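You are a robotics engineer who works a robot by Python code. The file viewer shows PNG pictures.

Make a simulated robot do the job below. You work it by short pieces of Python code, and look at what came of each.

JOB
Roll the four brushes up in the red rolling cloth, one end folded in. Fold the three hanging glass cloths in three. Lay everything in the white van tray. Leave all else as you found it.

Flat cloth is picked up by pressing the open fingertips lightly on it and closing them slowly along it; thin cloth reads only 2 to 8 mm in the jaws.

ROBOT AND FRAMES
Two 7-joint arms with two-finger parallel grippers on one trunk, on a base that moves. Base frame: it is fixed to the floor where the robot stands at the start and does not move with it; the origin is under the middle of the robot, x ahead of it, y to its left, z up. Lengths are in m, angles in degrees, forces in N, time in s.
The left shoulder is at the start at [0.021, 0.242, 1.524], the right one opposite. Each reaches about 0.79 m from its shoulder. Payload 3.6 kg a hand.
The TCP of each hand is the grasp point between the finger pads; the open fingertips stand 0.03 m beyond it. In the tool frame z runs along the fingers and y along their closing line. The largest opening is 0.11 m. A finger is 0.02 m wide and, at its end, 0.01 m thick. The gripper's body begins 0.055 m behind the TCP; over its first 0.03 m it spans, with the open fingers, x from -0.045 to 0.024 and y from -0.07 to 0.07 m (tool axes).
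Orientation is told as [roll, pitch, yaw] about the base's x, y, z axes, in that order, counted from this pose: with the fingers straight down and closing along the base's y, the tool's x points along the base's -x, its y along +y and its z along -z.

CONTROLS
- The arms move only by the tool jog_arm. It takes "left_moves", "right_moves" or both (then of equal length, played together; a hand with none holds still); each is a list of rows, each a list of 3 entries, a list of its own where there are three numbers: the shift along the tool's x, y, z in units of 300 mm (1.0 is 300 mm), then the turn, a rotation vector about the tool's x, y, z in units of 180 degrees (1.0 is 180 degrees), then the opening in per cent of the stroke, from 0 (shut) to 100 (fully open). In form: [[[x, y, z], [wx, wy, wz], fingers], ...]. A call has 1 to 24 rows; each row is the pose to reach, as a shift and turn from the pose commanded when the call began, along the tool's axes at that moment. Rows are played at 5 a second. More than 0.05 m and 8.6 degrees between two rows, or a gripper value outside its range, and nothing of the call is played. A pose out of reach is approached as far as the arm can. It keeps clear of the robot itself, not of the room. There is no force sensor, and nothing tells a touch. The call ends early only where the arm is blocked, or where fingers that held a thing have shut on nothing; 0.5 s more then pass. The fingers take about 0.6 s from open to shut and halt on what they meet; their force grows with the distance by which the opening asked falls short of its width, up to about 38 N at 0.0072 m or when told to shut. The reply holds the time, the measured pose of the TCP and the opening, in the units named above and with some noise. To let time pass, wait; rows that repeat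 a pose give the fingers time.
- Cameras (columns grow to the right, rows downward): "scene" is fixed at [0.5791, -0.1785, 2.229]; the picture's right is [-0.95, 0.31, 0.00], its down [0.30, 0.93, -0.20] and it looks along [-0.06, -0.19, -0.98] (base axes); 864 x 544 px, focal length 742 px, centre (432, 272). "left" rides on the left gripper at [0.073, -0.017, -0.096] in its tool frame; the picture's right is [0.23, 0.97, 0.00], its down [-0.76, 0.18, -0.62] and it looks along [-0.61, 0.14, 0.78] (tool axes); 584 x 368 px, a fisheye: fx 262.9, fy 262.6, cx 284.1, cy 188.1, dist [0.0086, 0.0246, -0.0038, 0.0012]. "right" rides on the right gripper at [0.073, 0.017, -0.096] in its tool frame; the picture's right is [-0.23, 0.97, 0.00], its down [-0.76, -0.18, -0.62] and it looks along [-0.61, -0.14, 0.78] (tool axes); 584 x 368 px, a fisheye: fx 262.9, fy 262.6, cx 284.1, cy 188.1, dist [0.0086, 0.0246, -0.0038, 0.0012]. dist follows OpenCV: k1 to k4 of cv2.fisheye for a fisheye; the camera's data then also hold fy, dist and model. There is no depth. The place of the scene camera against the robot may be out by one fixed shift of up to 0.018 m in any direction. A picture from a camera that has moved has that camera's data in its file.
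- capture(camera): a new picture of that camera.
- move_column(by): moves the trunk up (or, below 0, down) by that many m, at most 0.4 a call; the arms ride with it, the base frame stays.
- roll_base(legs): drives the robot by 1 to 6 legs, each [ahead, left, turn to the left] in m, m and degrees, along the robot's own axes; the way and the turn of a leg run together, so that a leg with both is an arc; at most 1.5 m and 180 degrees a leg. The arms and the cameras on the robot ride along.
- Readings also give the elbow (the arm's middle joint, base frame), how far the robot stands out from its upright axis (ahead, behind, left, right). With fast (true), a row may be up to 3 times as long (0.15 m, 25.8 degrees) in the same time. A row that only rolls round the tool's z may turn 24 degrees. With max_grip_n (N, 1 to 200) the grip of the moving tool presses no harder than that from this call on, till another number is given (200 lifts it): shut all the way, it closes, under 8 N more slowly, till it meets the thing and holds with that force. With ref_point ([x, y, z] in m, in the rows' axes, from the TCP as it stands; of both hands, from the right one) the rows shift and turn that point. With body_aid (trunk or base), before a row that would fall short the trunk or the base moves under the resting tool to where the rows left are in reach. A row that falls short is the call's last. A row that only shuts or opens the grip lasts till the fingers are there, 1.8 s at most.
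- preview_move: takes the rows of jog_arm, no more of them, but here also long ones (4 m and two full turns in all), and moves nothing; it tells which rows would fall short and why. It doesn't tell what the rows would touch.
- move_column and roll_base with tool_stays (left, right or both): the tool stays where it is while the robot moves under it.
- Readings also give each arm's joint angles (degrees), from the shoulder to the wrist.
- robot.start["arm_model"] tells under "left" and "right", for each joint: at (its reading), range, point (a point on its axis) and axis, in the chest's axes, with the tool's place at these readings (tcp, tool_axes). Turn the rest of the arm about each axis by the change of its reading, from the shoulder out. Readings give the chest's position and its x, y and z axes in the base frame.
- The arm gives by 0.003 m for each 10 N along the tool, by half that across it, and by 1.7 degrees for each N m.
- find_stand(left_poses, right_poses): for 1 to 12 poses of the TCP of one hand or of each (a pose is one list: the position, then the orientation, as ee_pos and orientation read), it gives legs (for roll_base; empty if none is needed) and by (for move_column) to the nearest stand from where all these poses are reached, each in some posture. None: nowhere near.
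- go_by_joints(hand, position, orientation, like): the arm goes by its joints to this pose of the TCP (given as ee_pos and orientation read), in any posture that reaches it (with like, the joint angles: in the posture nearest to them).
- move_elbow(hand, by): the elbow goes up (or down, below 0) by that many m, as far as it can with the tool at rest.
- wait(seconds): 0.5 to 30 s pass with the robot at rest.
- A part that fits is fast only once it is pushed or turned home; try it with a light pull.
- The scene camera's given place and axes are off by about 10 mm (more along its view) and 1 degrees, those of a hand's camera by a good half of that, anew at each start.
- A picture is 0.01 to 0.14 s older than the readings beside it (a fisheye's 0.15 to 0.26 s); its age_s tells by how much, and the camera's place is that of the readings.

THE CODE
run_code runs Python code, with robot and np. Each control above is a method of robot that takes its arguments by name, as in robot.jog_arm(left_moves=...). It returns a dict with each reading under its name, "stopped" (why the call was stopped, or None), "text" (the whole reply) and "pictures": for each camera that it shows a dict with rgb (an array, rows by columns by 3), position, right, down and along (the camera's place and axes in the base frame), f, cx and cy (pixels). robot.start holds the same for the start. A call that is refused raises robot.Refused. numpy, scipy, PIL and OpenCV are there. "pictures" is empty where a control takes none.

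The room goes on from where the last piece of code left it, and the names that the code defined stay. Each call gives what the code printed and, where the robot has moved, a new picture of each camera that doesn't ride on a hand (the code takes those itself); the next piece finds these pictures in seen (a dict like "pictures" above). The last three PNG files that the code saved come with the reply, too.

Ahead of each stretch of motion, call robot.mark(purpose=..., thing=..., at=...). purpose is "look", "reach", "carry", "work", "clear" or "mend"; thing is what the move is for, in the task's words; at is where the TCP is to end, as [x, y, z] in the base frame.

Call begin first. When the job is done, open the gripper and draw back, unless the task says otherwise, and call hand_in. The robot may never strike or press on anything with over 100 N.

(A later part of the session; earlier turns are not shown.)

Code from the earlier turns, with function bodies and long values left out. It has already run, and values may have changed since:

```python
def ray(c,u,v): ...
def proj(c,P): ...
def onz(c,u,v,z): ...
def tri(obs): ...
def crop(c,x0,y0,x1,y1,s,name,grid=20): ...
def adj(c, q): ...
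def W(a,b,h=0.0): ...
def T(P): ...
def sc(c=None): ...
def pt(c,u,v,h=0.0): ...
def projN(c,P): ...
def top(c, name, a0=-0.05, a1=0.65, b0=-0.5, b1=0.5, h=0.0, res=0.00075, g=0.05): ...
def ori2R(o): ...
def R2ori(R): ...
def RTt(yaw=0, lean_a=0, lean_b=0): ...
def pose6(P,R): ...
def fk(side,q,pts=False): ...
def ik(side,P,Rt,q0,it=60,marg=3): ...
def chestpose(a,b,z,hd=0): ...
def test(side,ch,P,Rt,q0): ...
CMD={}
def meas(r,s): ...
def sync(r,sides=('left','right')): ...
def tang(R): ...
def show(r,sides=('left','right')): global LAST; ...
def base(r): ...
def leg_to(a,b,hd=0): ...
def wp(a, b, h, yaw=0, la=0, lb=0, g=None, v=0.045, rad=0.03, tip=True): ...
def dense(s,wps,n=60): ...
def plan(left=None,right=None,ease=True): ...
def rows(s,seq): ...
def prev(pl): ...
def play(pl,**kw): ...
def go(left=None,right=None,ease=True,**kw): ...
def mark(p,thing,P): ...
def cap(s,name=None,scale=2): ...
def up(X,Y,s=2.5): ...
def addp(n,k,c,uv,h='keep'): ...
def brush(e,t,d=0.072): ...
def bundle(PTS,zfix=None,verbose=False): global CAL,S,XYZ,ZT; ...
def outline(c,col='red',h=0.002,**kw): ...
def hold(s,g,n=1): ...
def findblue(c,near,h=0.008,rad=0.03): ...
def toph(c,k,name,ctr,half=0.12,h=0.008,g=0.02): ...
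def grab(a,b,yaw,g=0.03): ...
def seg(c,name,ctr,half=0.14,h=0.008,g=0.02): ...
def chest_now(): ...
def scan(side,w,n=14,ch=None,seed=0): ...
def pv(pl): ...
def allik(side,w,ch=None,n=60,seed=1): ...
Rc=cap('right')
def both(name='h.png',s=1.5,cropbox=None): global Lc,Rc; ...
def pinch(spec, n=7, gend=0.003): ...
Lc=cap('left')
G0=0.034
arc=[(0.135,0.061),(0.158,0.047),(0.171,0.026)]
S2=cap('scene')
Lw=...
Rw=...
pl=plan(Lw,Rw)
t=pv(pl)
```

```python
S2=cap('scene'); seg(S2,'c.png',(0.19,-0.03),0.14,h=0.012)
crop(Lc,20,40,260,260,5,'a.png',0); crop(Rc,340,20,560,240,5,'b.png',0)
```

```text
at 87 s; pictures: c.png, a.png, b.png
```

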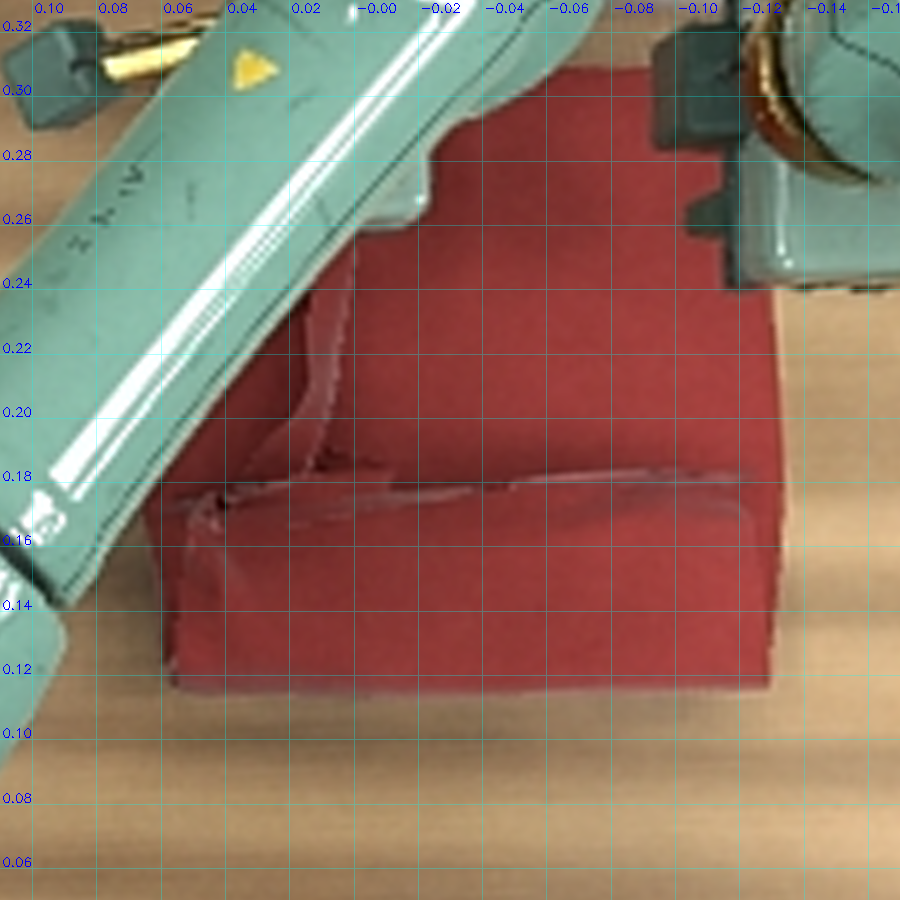

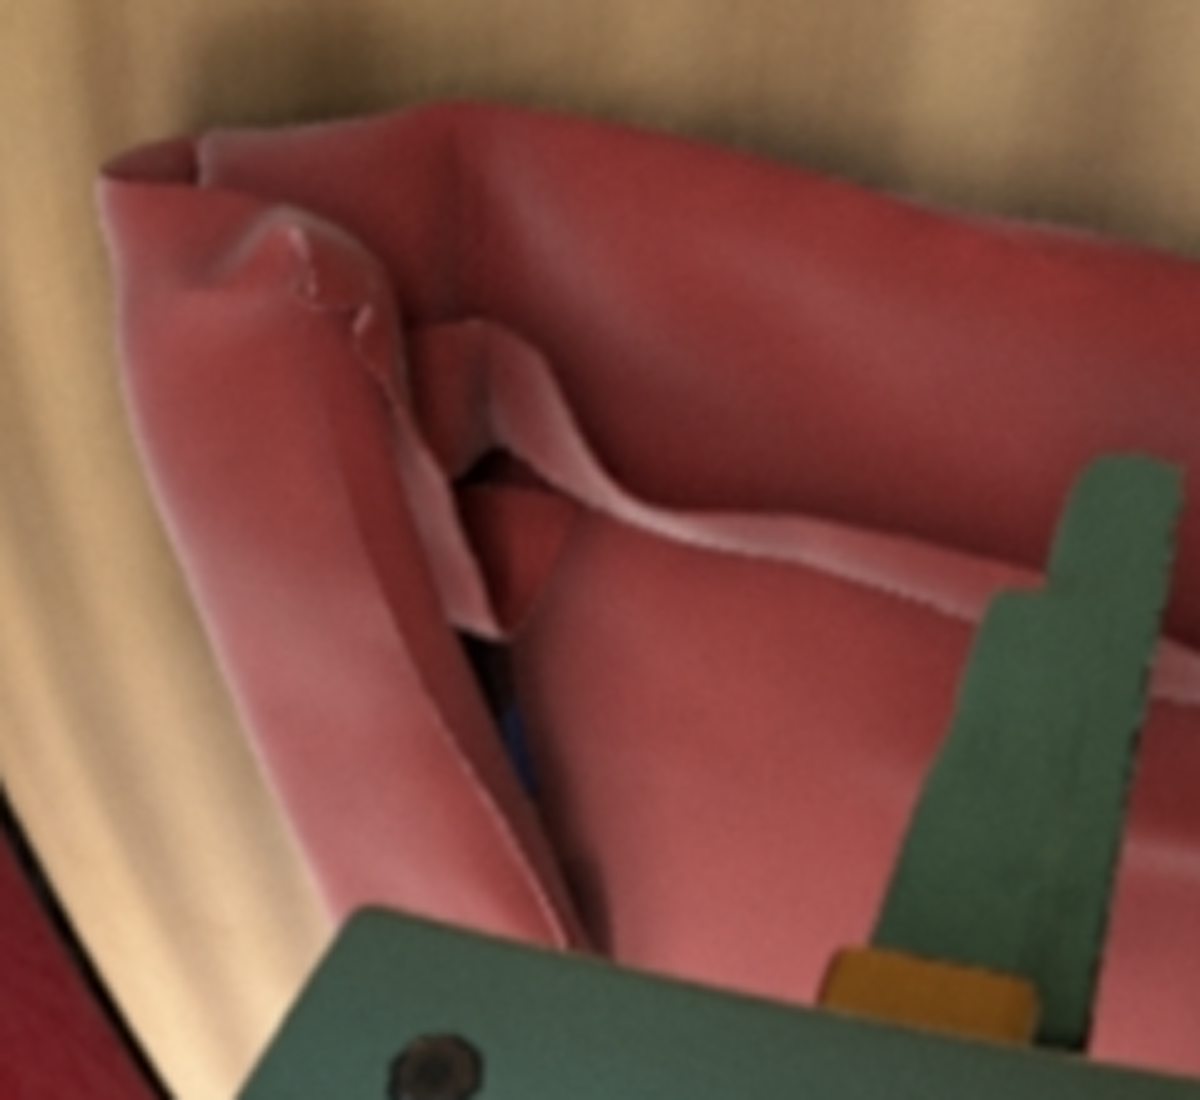

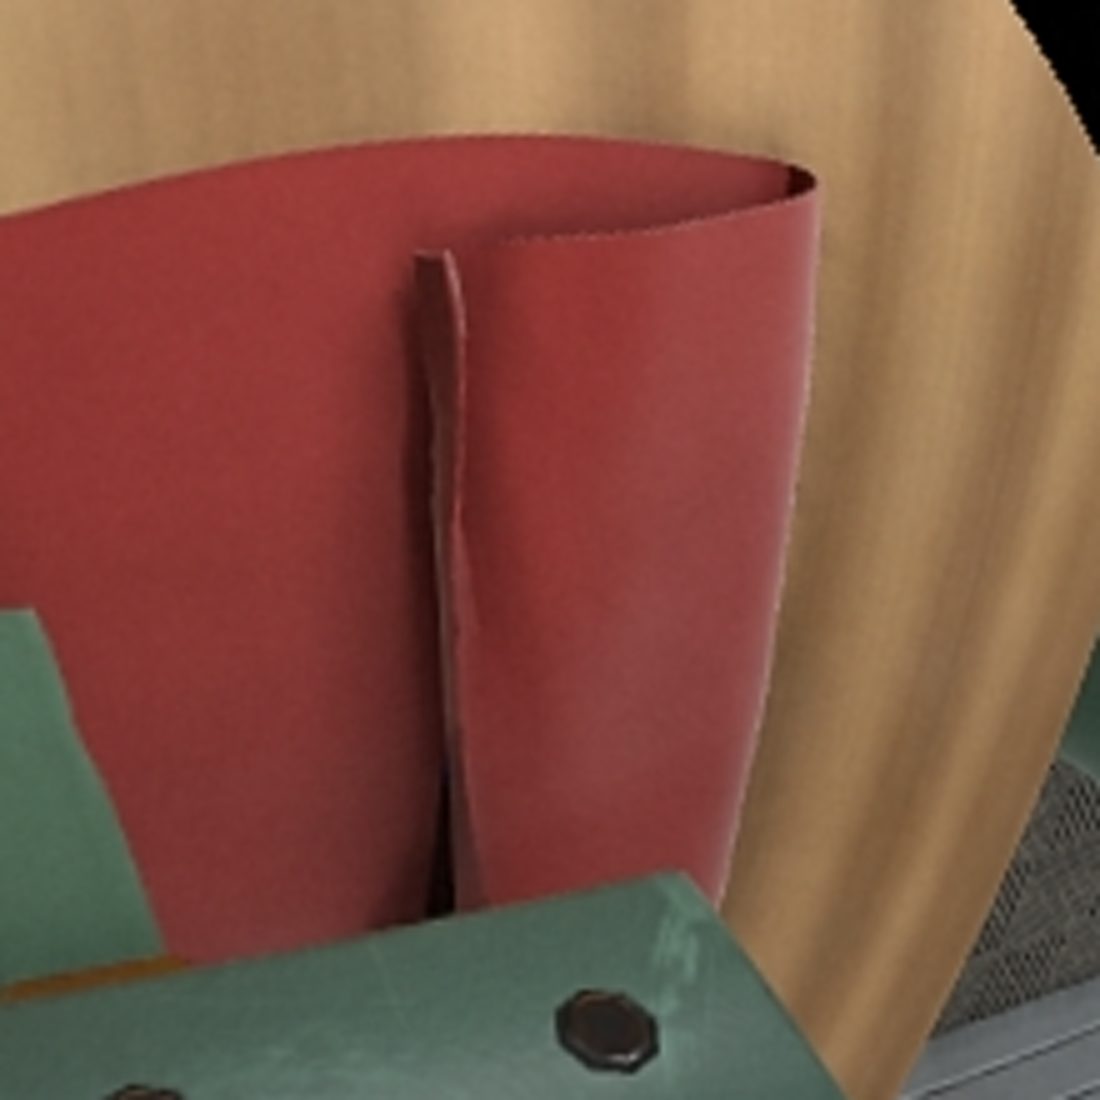

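```python
Lw=[wp(0.3015,0.034,0.014,-90,v=0.02,rad=0),wp(0.3015,0.034,-0.0008,-90,v=0.007)]
Rw=[wp(0.2945,-0.101,0.017,90,v=0.02,rad=0),wp(0.2945,-0.101,0.002,90,v=0.007)]
pl=plan(Lw,Rw,ease=False); print(pv(pl)); mark('reach','red rolling cloth',pl['right'][-1][0]); r=play(pl)
both(s=2.5,cropbox=(130,30,450,280))
```

```text
every row is in reach
left T [0.3013 0.034  0.0297] ang [-90.4  -0.3   0.1] w 0.0336 | meas-cmd mm [-0.2 -0.   0.5] deg [ 0.1  0.3 -0.4] q [61, -16, -54, 21, 64, -89, -30]
right T [ 0.2946 -0.1008  0.0342] ang [90.1  0.  -0.1] w 0.0343 | meas-cmd mm [0.1 0.2 2.2] deg [-0.1 -0.   0.1] q [57, 16, -68, 61, 84, -97, -20]
at 88 s; pictures: scene, h.png
```

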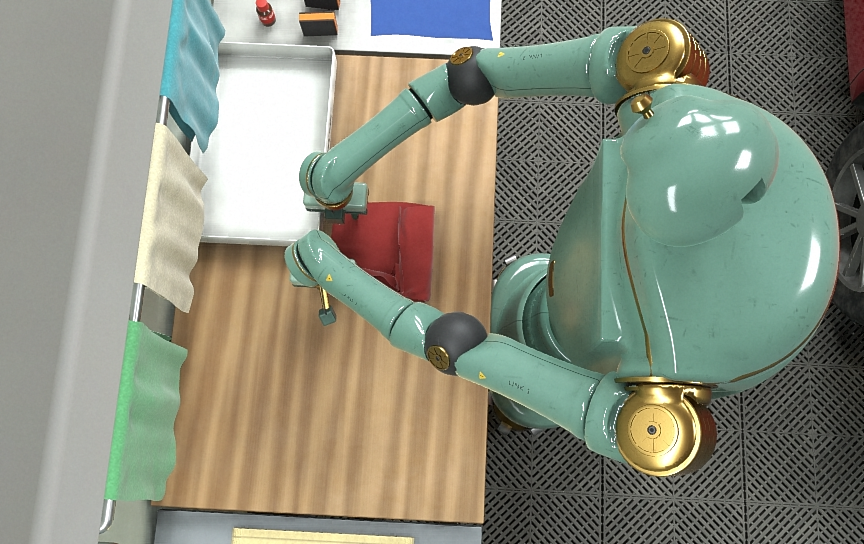

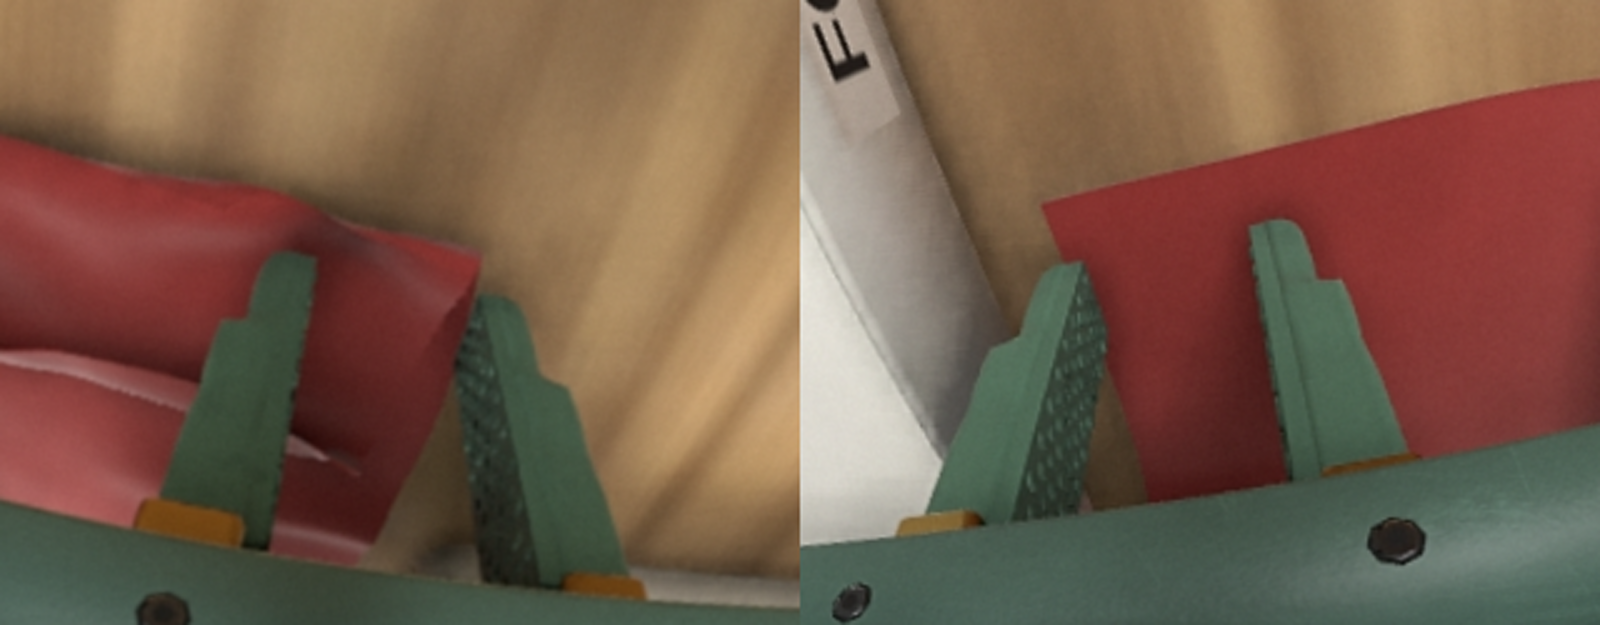

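```python
wl=wp(0.3015,0.034,-0.0015,-90)
pl=pinch({'left':(wl['P'],wl['R'],G0,(-0.015,0,0)),'right':(*CMD['right'],G0,(-0.015,0,0))},n=6)
mark('work','red rolling cloth',pl['right'][-1][0]); r=play(pl)
both('g.png',s=2.5,cropbox=(130,30,450,280))
if r['left_width']>0.003 and r['right_width']>0.0015:
    arcL=[(0.275,0.034),(0.243,0.078),(0.19,0.102),(0.14,0.09),(0.108,0.064),(0.092,0.036)]
    arcR=[(0.269,0.034),(0.240,0.074),(0.19,0.096),(0.143,0.086),(0.113,0.063),(0.098,0.036)]
    Lw=[wp(a,0.034-0.001*(i+1),h,-90,v=0.022,rad=0.025) for i,(a,h) in enumerate(arcL)]
    Rw=[wp(a,-0.101-0.0012*(i+1),h+0.003,90,v=0.022,rad=0.025) for i,(a,h) in enumerate(arcR)]
    pl=plan(Lw,Rw); mark('work','red rolling cloth',pl['right'][-1][0]); r=play(pl)
    both(s=2.5,cropbox=(100,0,480,280))
```

```text
left T [0.2866 0.0331 0.03  ] ang [-90.1   0.2  -0.2] w 0.0021 | meas-cmd mm [ 0.1 -0.9  1.5] deg [-0.2 -0.2 -0.1] q [56, -11, -54, 38, 65, -97, -21]
right T [ 0.2796 -0.1004  0.0338] ang [90.2 -0.   0.2] w 0.0018 | meas-cmd mm [0.1 0.6 1.8] deg [0.2 0.  0.2] q [56, 19, -68, 67, 84, -98, -17]
at 90 s; pictures: scene, g.png
```

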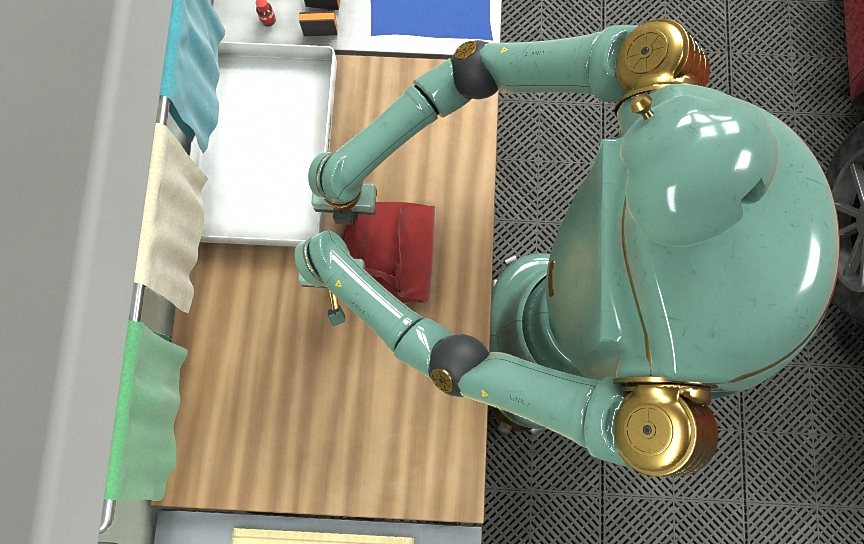

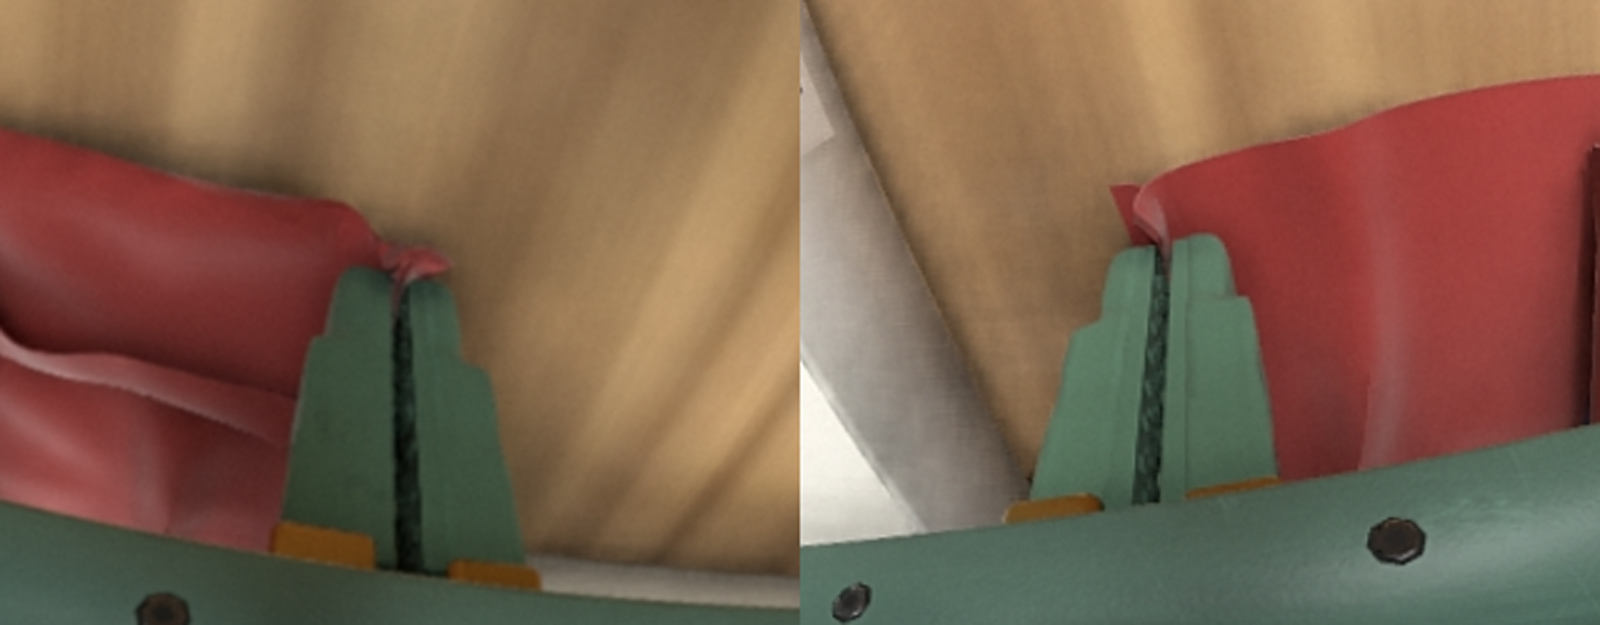

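```python
arcL=[(0.277,0.034),(0.245,0.078),(0.19,0.102),(0.14,0.09),(0.11,0.064),(0.096,0.04)]
arcR=[(0.270,0.034),(0.240,0.074),(0.19,0.097),(0.143,0.087),(0.114,0.063),(0.10,0.04)]
Lw=[wp(a,0.034-0.0005*(i+1),h,-90,v=0.022,rad=0.025) for i,(a,h) in enumerate(arcL)]
Rw=[wp(a,-0.101-0.0014*(i+1),h+0.003,90,v=0.022,rad=0.025) for i,(a,h) in enumerate(arcR)]
pl=plan(Lw,Rw); mark('work','red rolling cloth',pl['right'][-1][0]); r=play(pl)
both(s=2.5,cropbox=(100,0,480,280)); S2=cap('scene'); seg(S2,'c.png',(0.15,-0.03),0.14,h=0.012)
```

```text
left T [0.0954 0.0306 0.0696] ang [-90.   -0.1  -0.3] w 0.0021 | meas-cmd mm [-0.6 -0.4 -0.4] deg [-0.3  0.1 -0. ] q [36, 7, -65, 101, 83, -135, 31]
right T [ 0.0997 -0.1088  0.0734] ang [90.1 -0.1  0.3] w 0.0018 | meas-cmd mm [-0.3  0.6  0.4] deg [0.3 0.1 0.1] q [47, 40, -75, 118, 87, -110, 19]
at 94 s; pictures: scene, h.png, c.png
```

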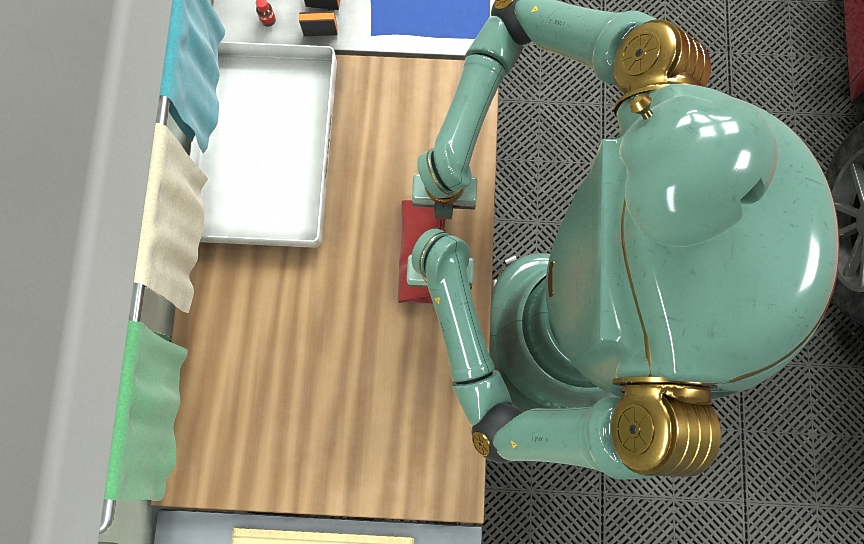

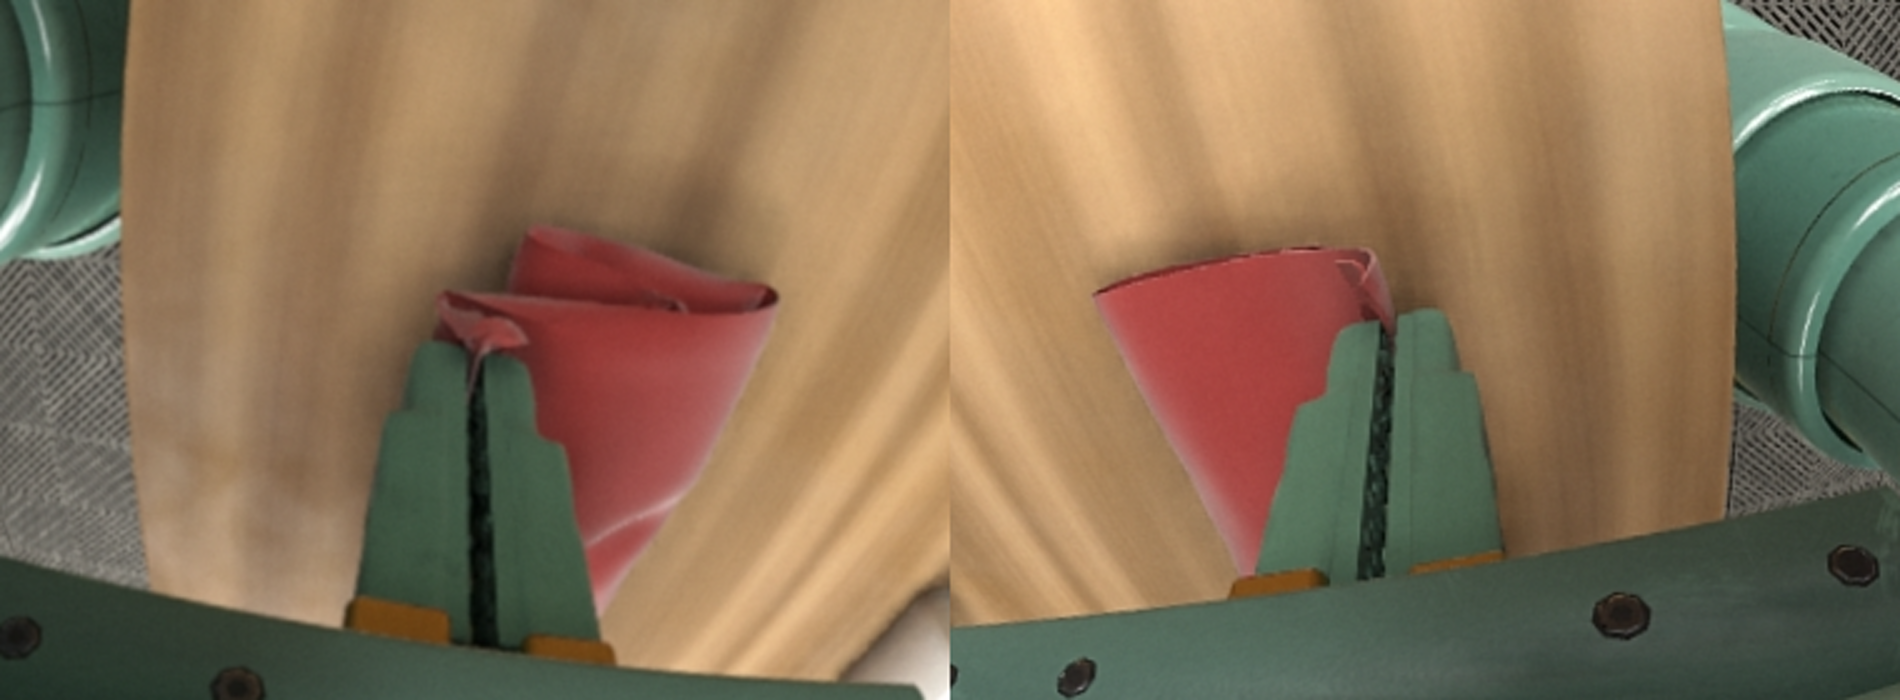

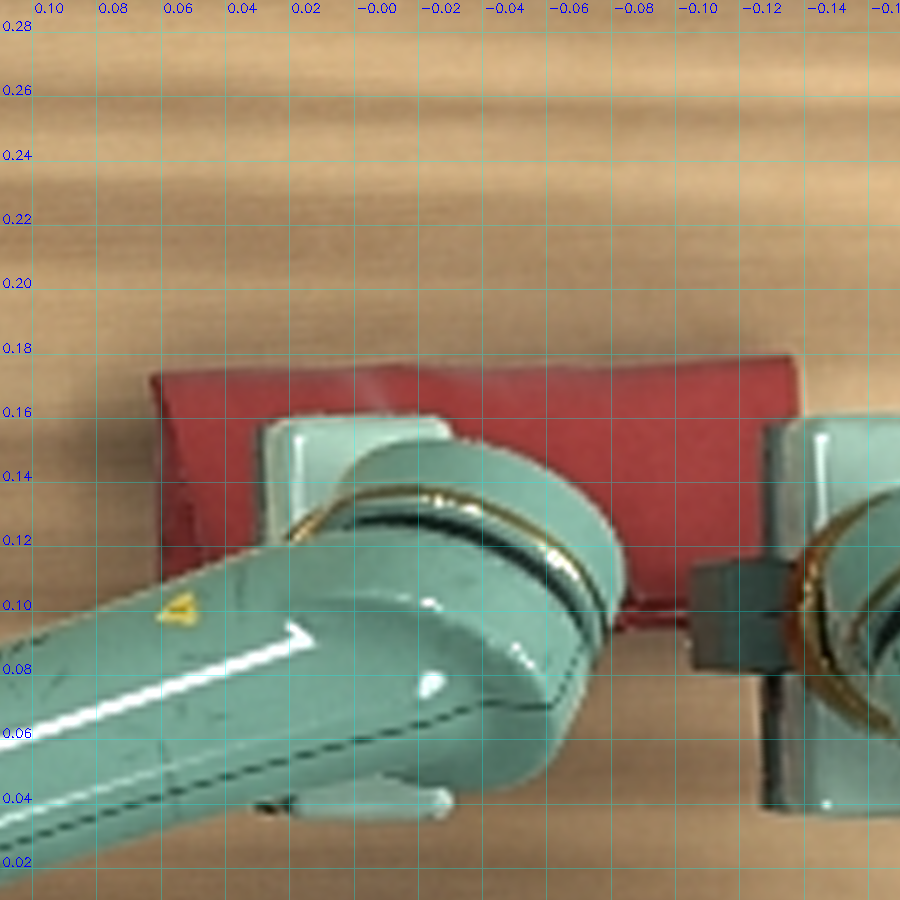

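```python
Lw=[wp(0.088,0.031,0.024,-90,v=0.008,rad=0.01),wp(0.086,0.031,0.008,-90,v=0.008)]
Rw=[wp(0.091,-0.109,0.026,90,v=0.008,rad=0.01),wp(0.088,-0.109,0.011,90,v=0.008)]
pl=plan(Lw,Rw); mark('work','red rolling cloth',pl['right'][-1][0]); r=play(pl)
both(s=2.5,cropbox=(100,0,480,280)); S2=cap('scene'); seg(S2,'c.png',(0.15,-0.03),0.14,h=0.012)
```

```text
left T [0.0855 0.0306 0.0382] ang [-90.   -0.1  -0.4] w 0.0021 | meas-cmd mm [-0.5 -0.4  0.2] deg [-0.4  0.1 -0. ] q [33, 7, -66, 98, 75, -127, 25]
right T [ 0.0873 -0.1088  0.0407] ang [90.  -0.1  0.3] w 0.0018 | meas-cmd mm [-0.7  0.2 -0.3] deg [0.3 0.1 0. ] q [43, 39, -76, 115, 80, -106, 16]
at 96 s; pictures: scene, h.png, c.png
```

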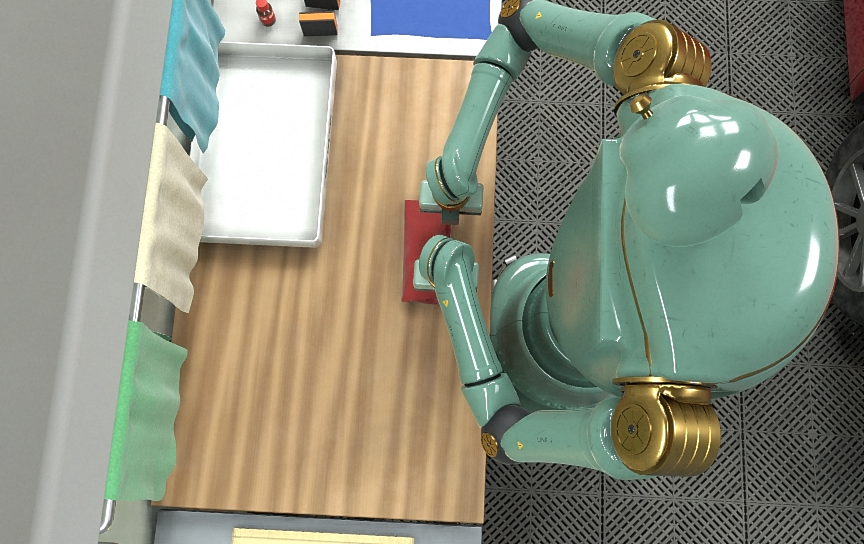

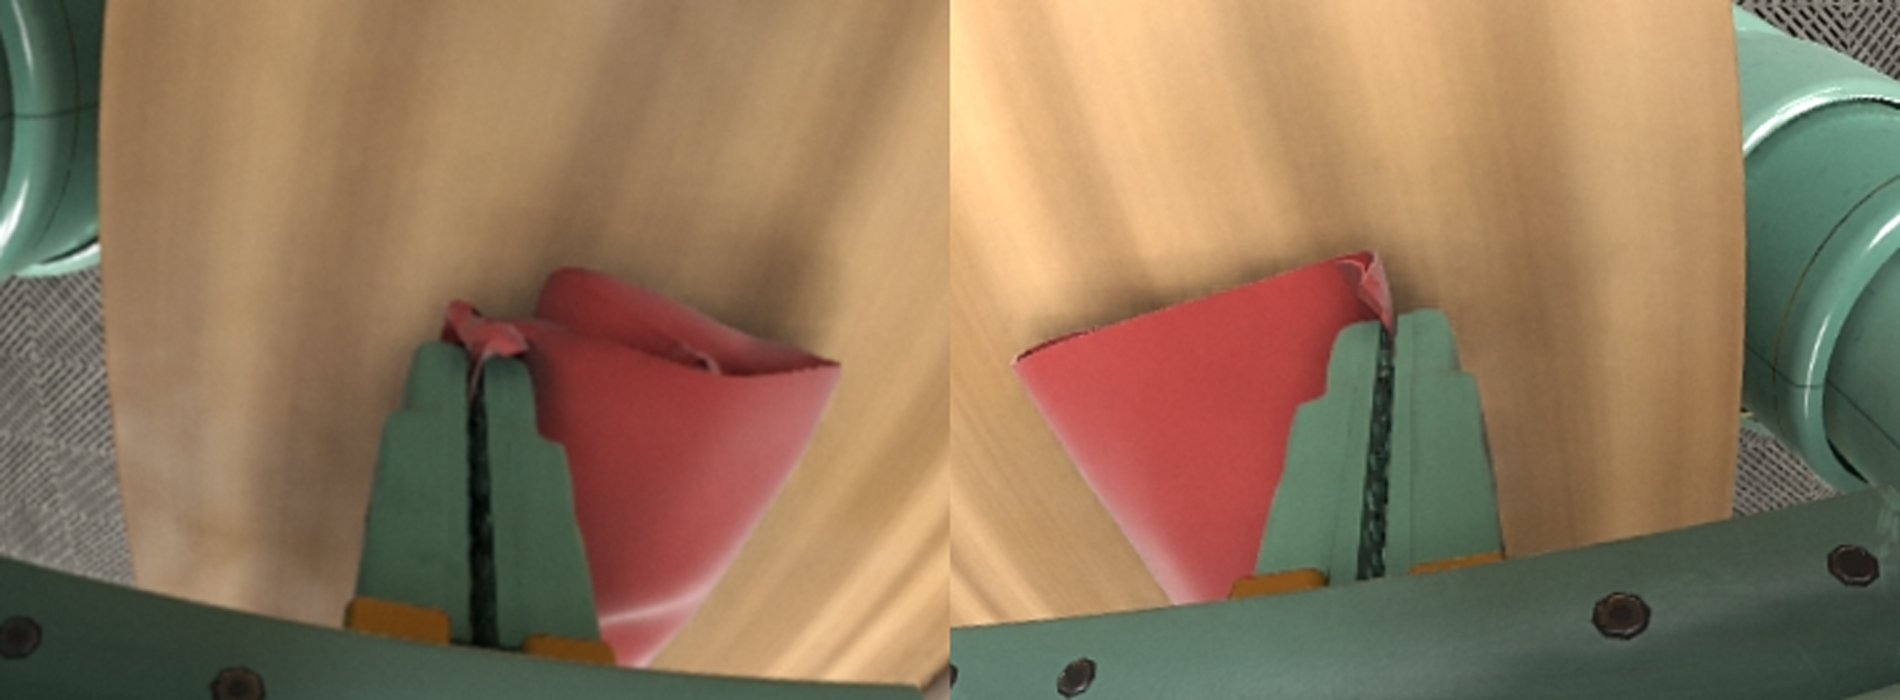

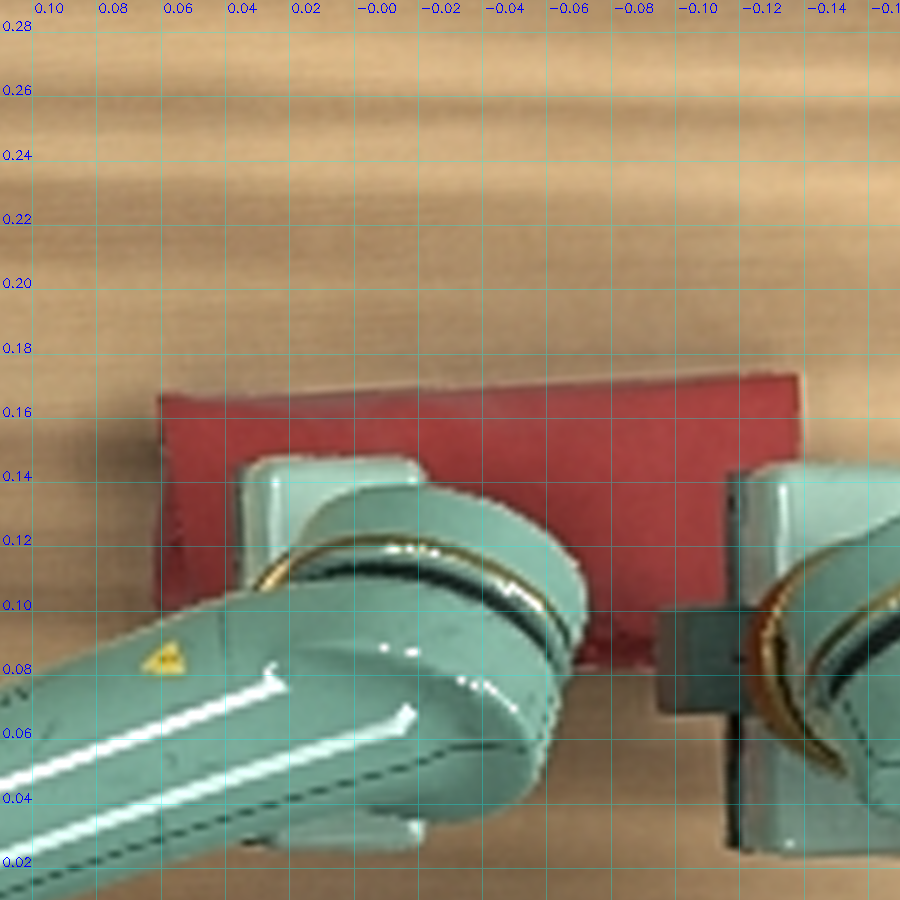

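```python
Lw=[wp(0.077,0.031,0.009,-90,g=0.022,v=0.006,rad=0),wp(0.070,0.033,0.055,-90,g=0.04,v=0.02,rad=0.03),wp(0.125,0.05,0.075,-90,0,-8,g=0.1)]
Rw=[wp(0.079,-0.109,0.012,90,g=0.022,v=0.006,rad=0),wp(0.072,-0.111,0.058,90,g=0.04,v=0.02,rad=0.03),wp(0.13,-0.125,0.078,90,0,8,g=0.1)]
pl=plan(Lw,Rw); mark('clear','red rolling cloth',pl['right'][-1][0]); r=play(pl)
both(s=1.6); toph(Lc,'l','a.png',(0.12,-0.02),0.12,h=0.012); toph(Rc,'r','b.png',(0.12,-0.06),0.12,h=0.015)
```

```text
left T [0.1251 0.0544 0.104 ] ang [-90.1  -0.2  -8.2] w 0.1001 | meas-cmd mm [ 0.1  0.2 -0.7] deg [-0.2  0.2 -0.1] q [36, 12, -56, 106, 88, -132, 24]
right T [ 0.1306 -0.1293  0.1082] ang [90.1  0.1  7.8] w 0.0998 | meas-cmd mm [ 0.6 -0.1  0.5] deg [-0.2 -0.1  0.1] q [48, 46, -67, 118, 93, -104, 7]
at 98 s; pictures: scene, h.png, a.png, b.png
```

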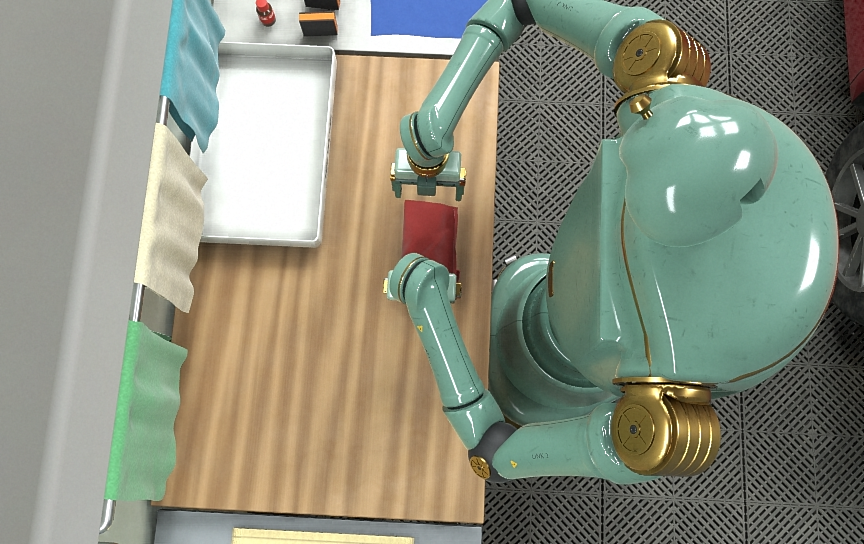

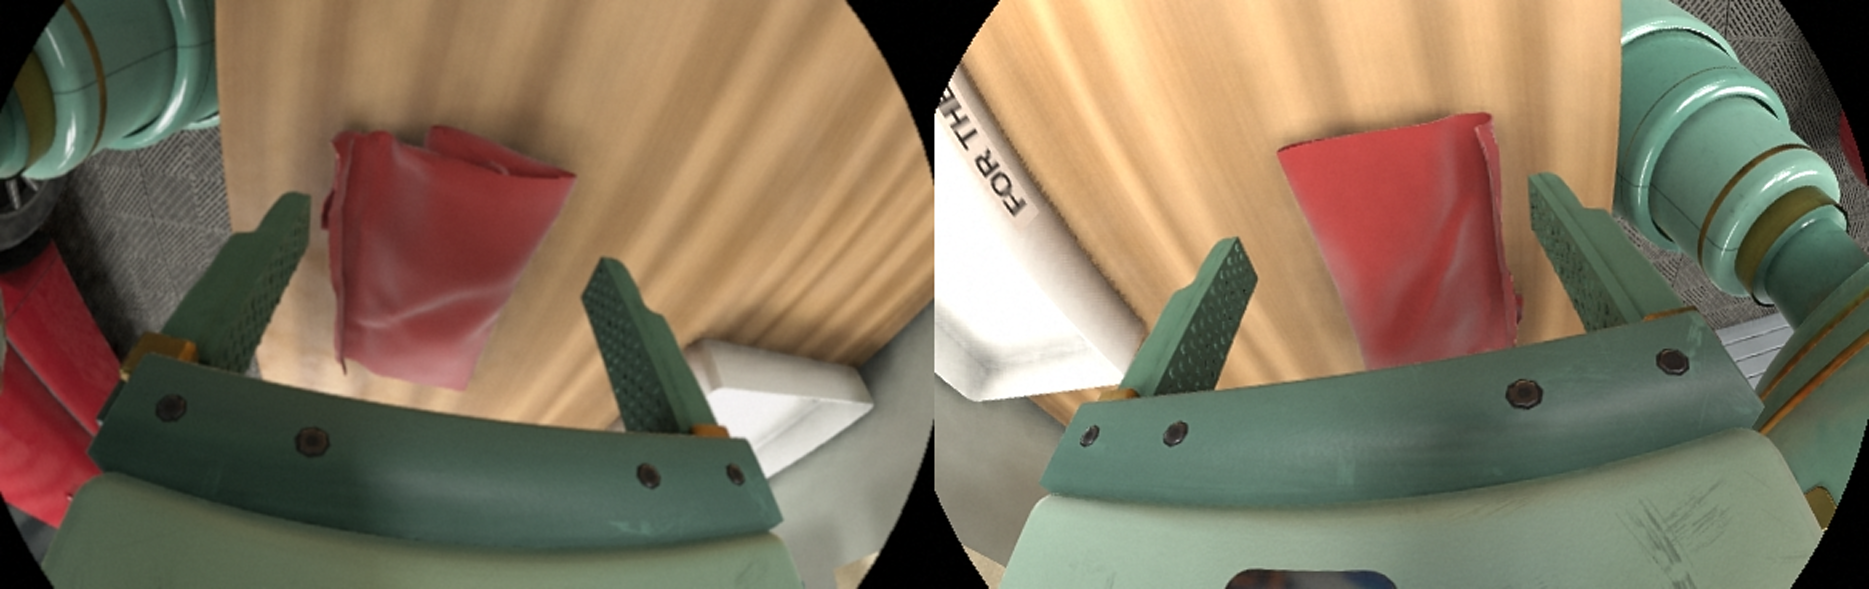

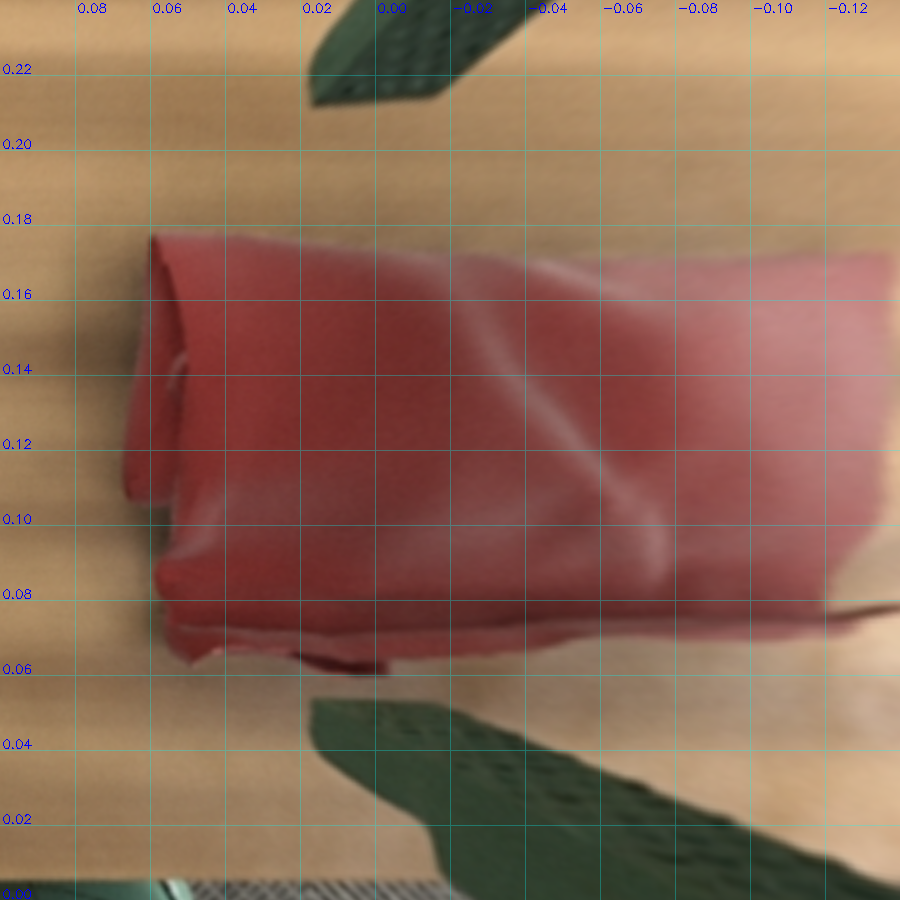

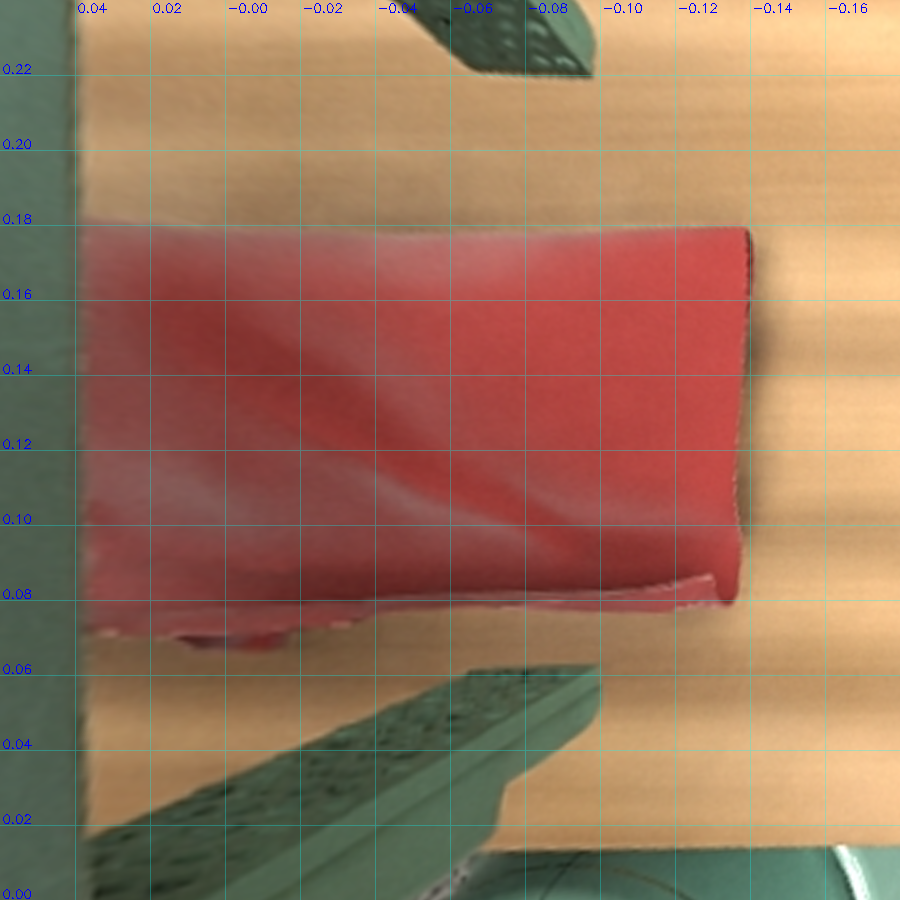

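```python
Lw=[wp(0.138,-0.012,0.06,-90,0,0,g=0.088,rad=0.02),wp(0.139,-0.022,0.03,-90,g=0.086,v=0.025,rad=0.005),wp(0.139,-0.022,0.004,-90,v=0.012)]
Rw=[wp(0.125,-0.19,0.10,90,0,8),wp(0.12,-0.215,0.11,90,0,8,v=0.025),wp(0.12,-0.22,0.112,90,0,8)]
pl=plan(Lw,Rw); print(pv(pl)); mark('reach','red rolling cloth with the brushes',pl['left'][-1][0]); r=play(pl)
Lc=cap('left','a.png',2)
w=wp(0.124,-0.022,0.004,-90,g=0.042,v=0.01); w['gv']=0.006
pl=plan([w],None,ease=False); pl['left']+= [pl['left'][-1]]*2
mark('work','red rolling cloth with the brushes',w['P']); r=play(pl,max_grip_n=20)
Lc=cap('left','l.png',2); Rc=cap('right','r.png',2)
```

```text
every row is in reach
left T [ 0.138  -0.0223  0.0336] ang [-90.1  -0.1   0.1] w 0.0851 | meas-cmd mm [-1.  -0.3 -0.4] deg [ 0.1  0.1 -0.1] q [39, -4, -65, 77, 70, -120, 15]
right T [ 0.1202 -0.2241  0.1418] ang [90.2  0.2  8.1] w 0.0998 | meas-cmd mm [0.2 0.1 0.1] deg [ 0.1 -0.2  0.2] q [46, 64, -60, 123, 100, -98, -6]
left T [ 0.1232 -0.0223  0.0335] ang [-90.1  -0.1   0.2] w 0.0416 | meas-cmd mm [-0.8 -0.3 -0.5] deg [ 0.2  0.1 -0.1] q [38, -4, -65, 80, 71, -121, 18]
at 101 s; pictures: scene, a.png, l.png, r.png
```

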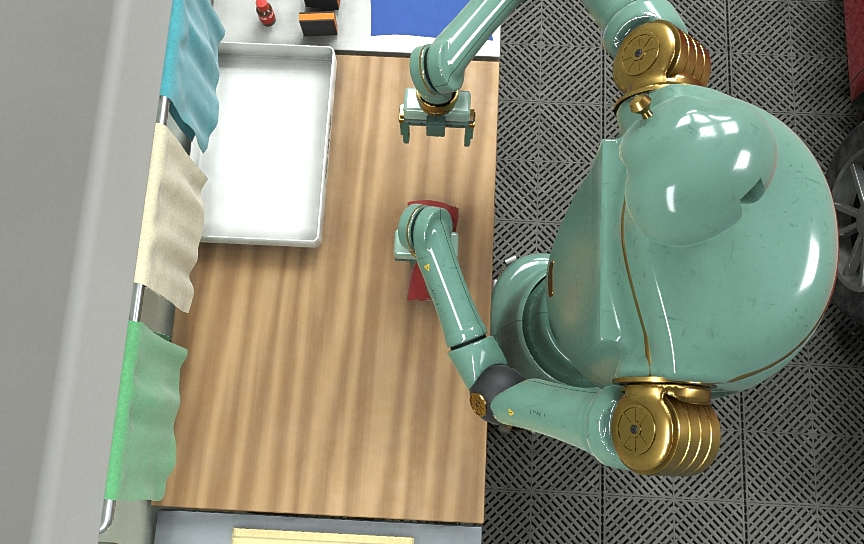

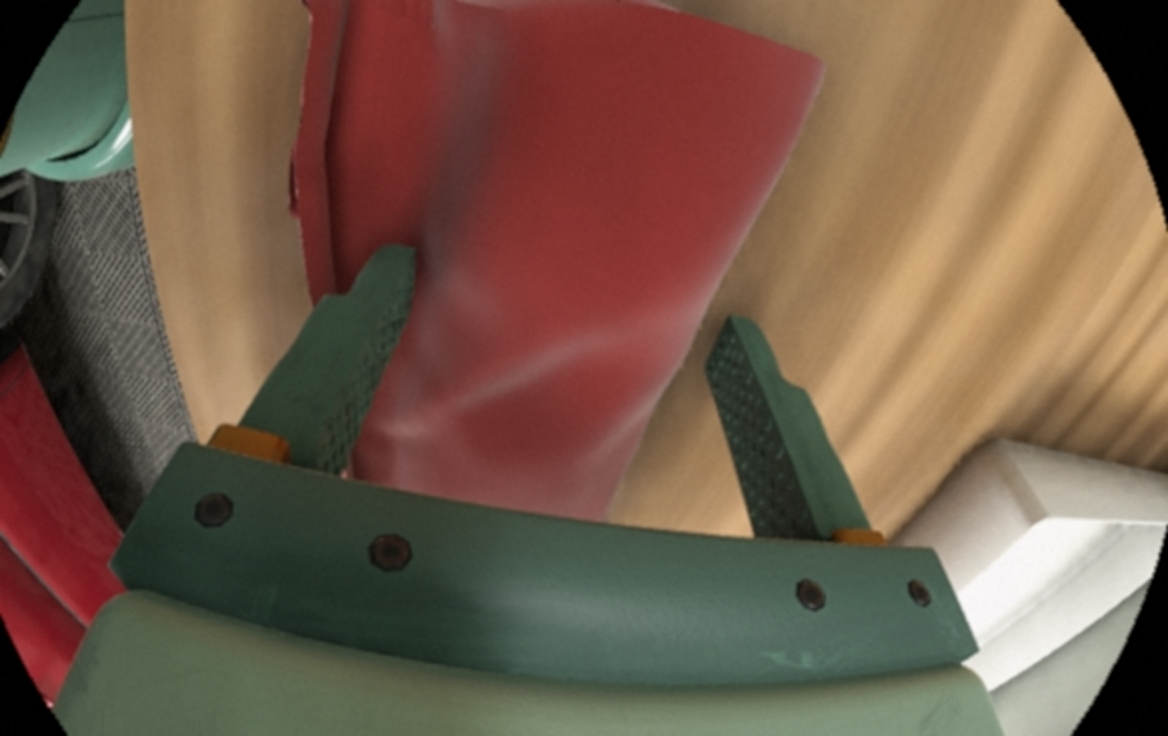

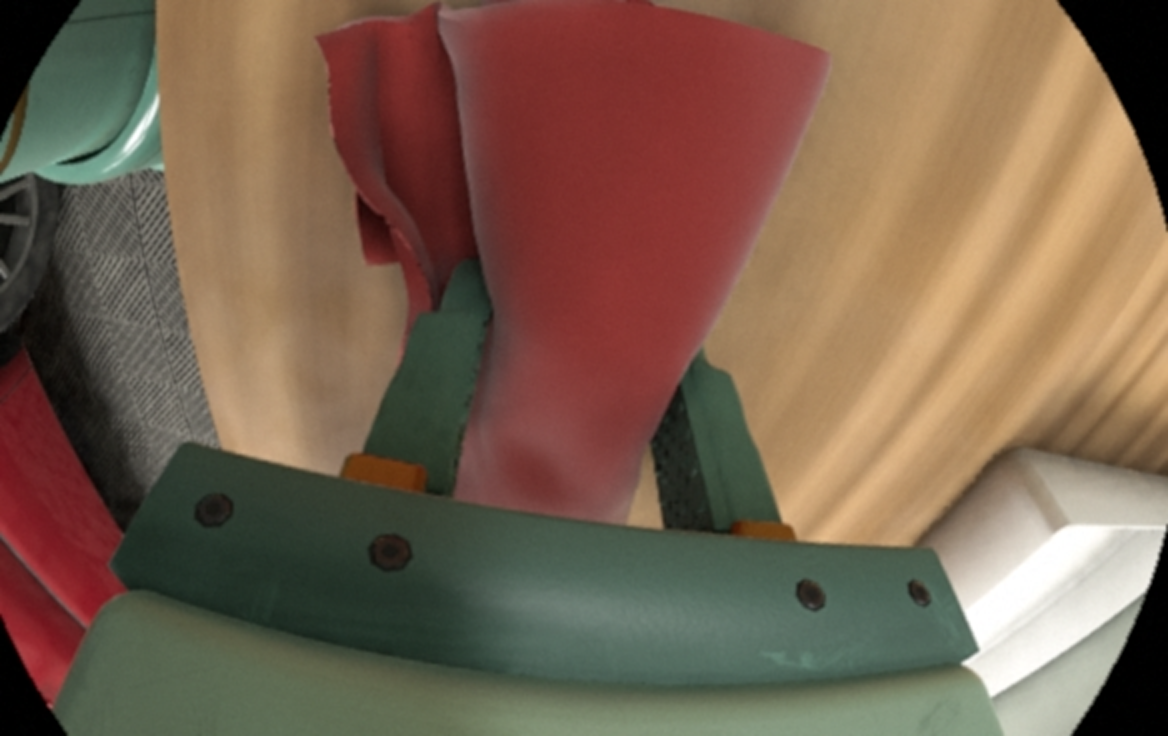

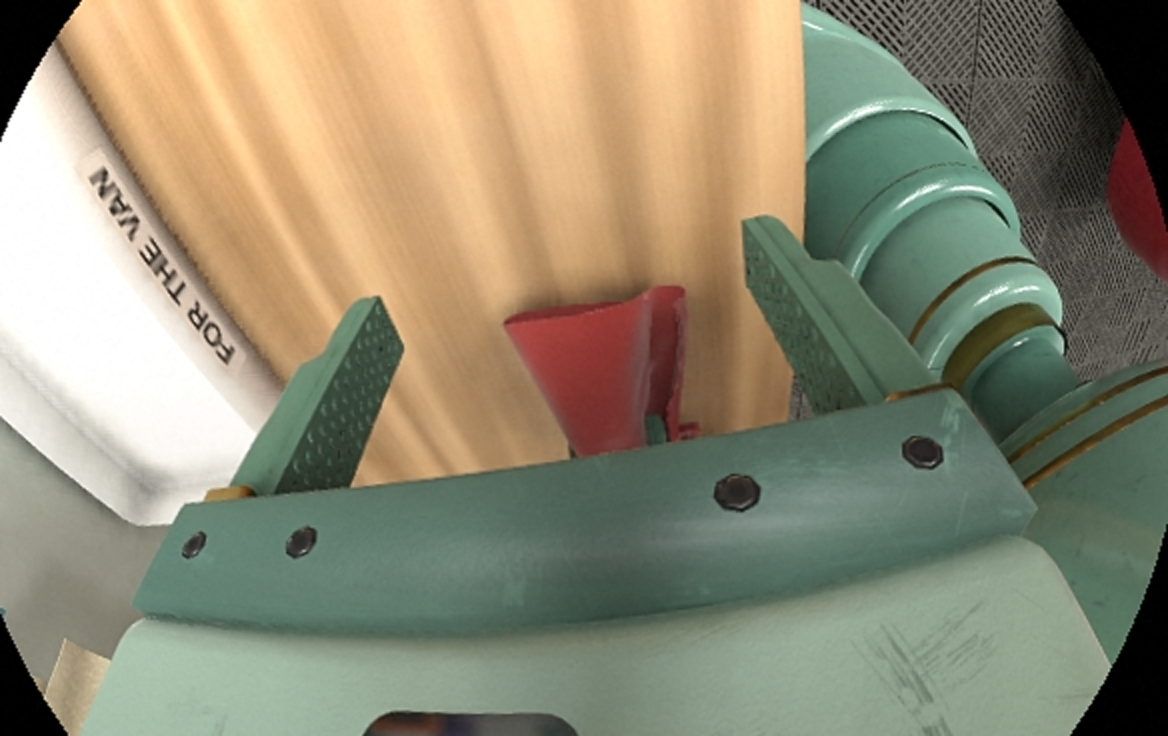

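```python
w=wp(0.121,-0.022,0.004,-90,g=0.028,v=0.01); w['gv']=0.004
pl=plan([w],None,ease=False); pl['left']+= [pl['left'][-1]]*2
mark('work','red rolling cloth with the brushes',w['P']); r=play(pl,max_grip_n=20)
both(s=1.6)
```

```text
left T [ 0.1202 -0.0224  0.0335] ang [-90.1  -0.1   0.2] w 0.0276 | meas-cmd mm [-0.8 -0.4 -0.5] deg [ 0.2  0.1 -0.1] q [37, -4, -66, 81, 71, -122, 18]
at 103 s; pictures: scene, h.png
```

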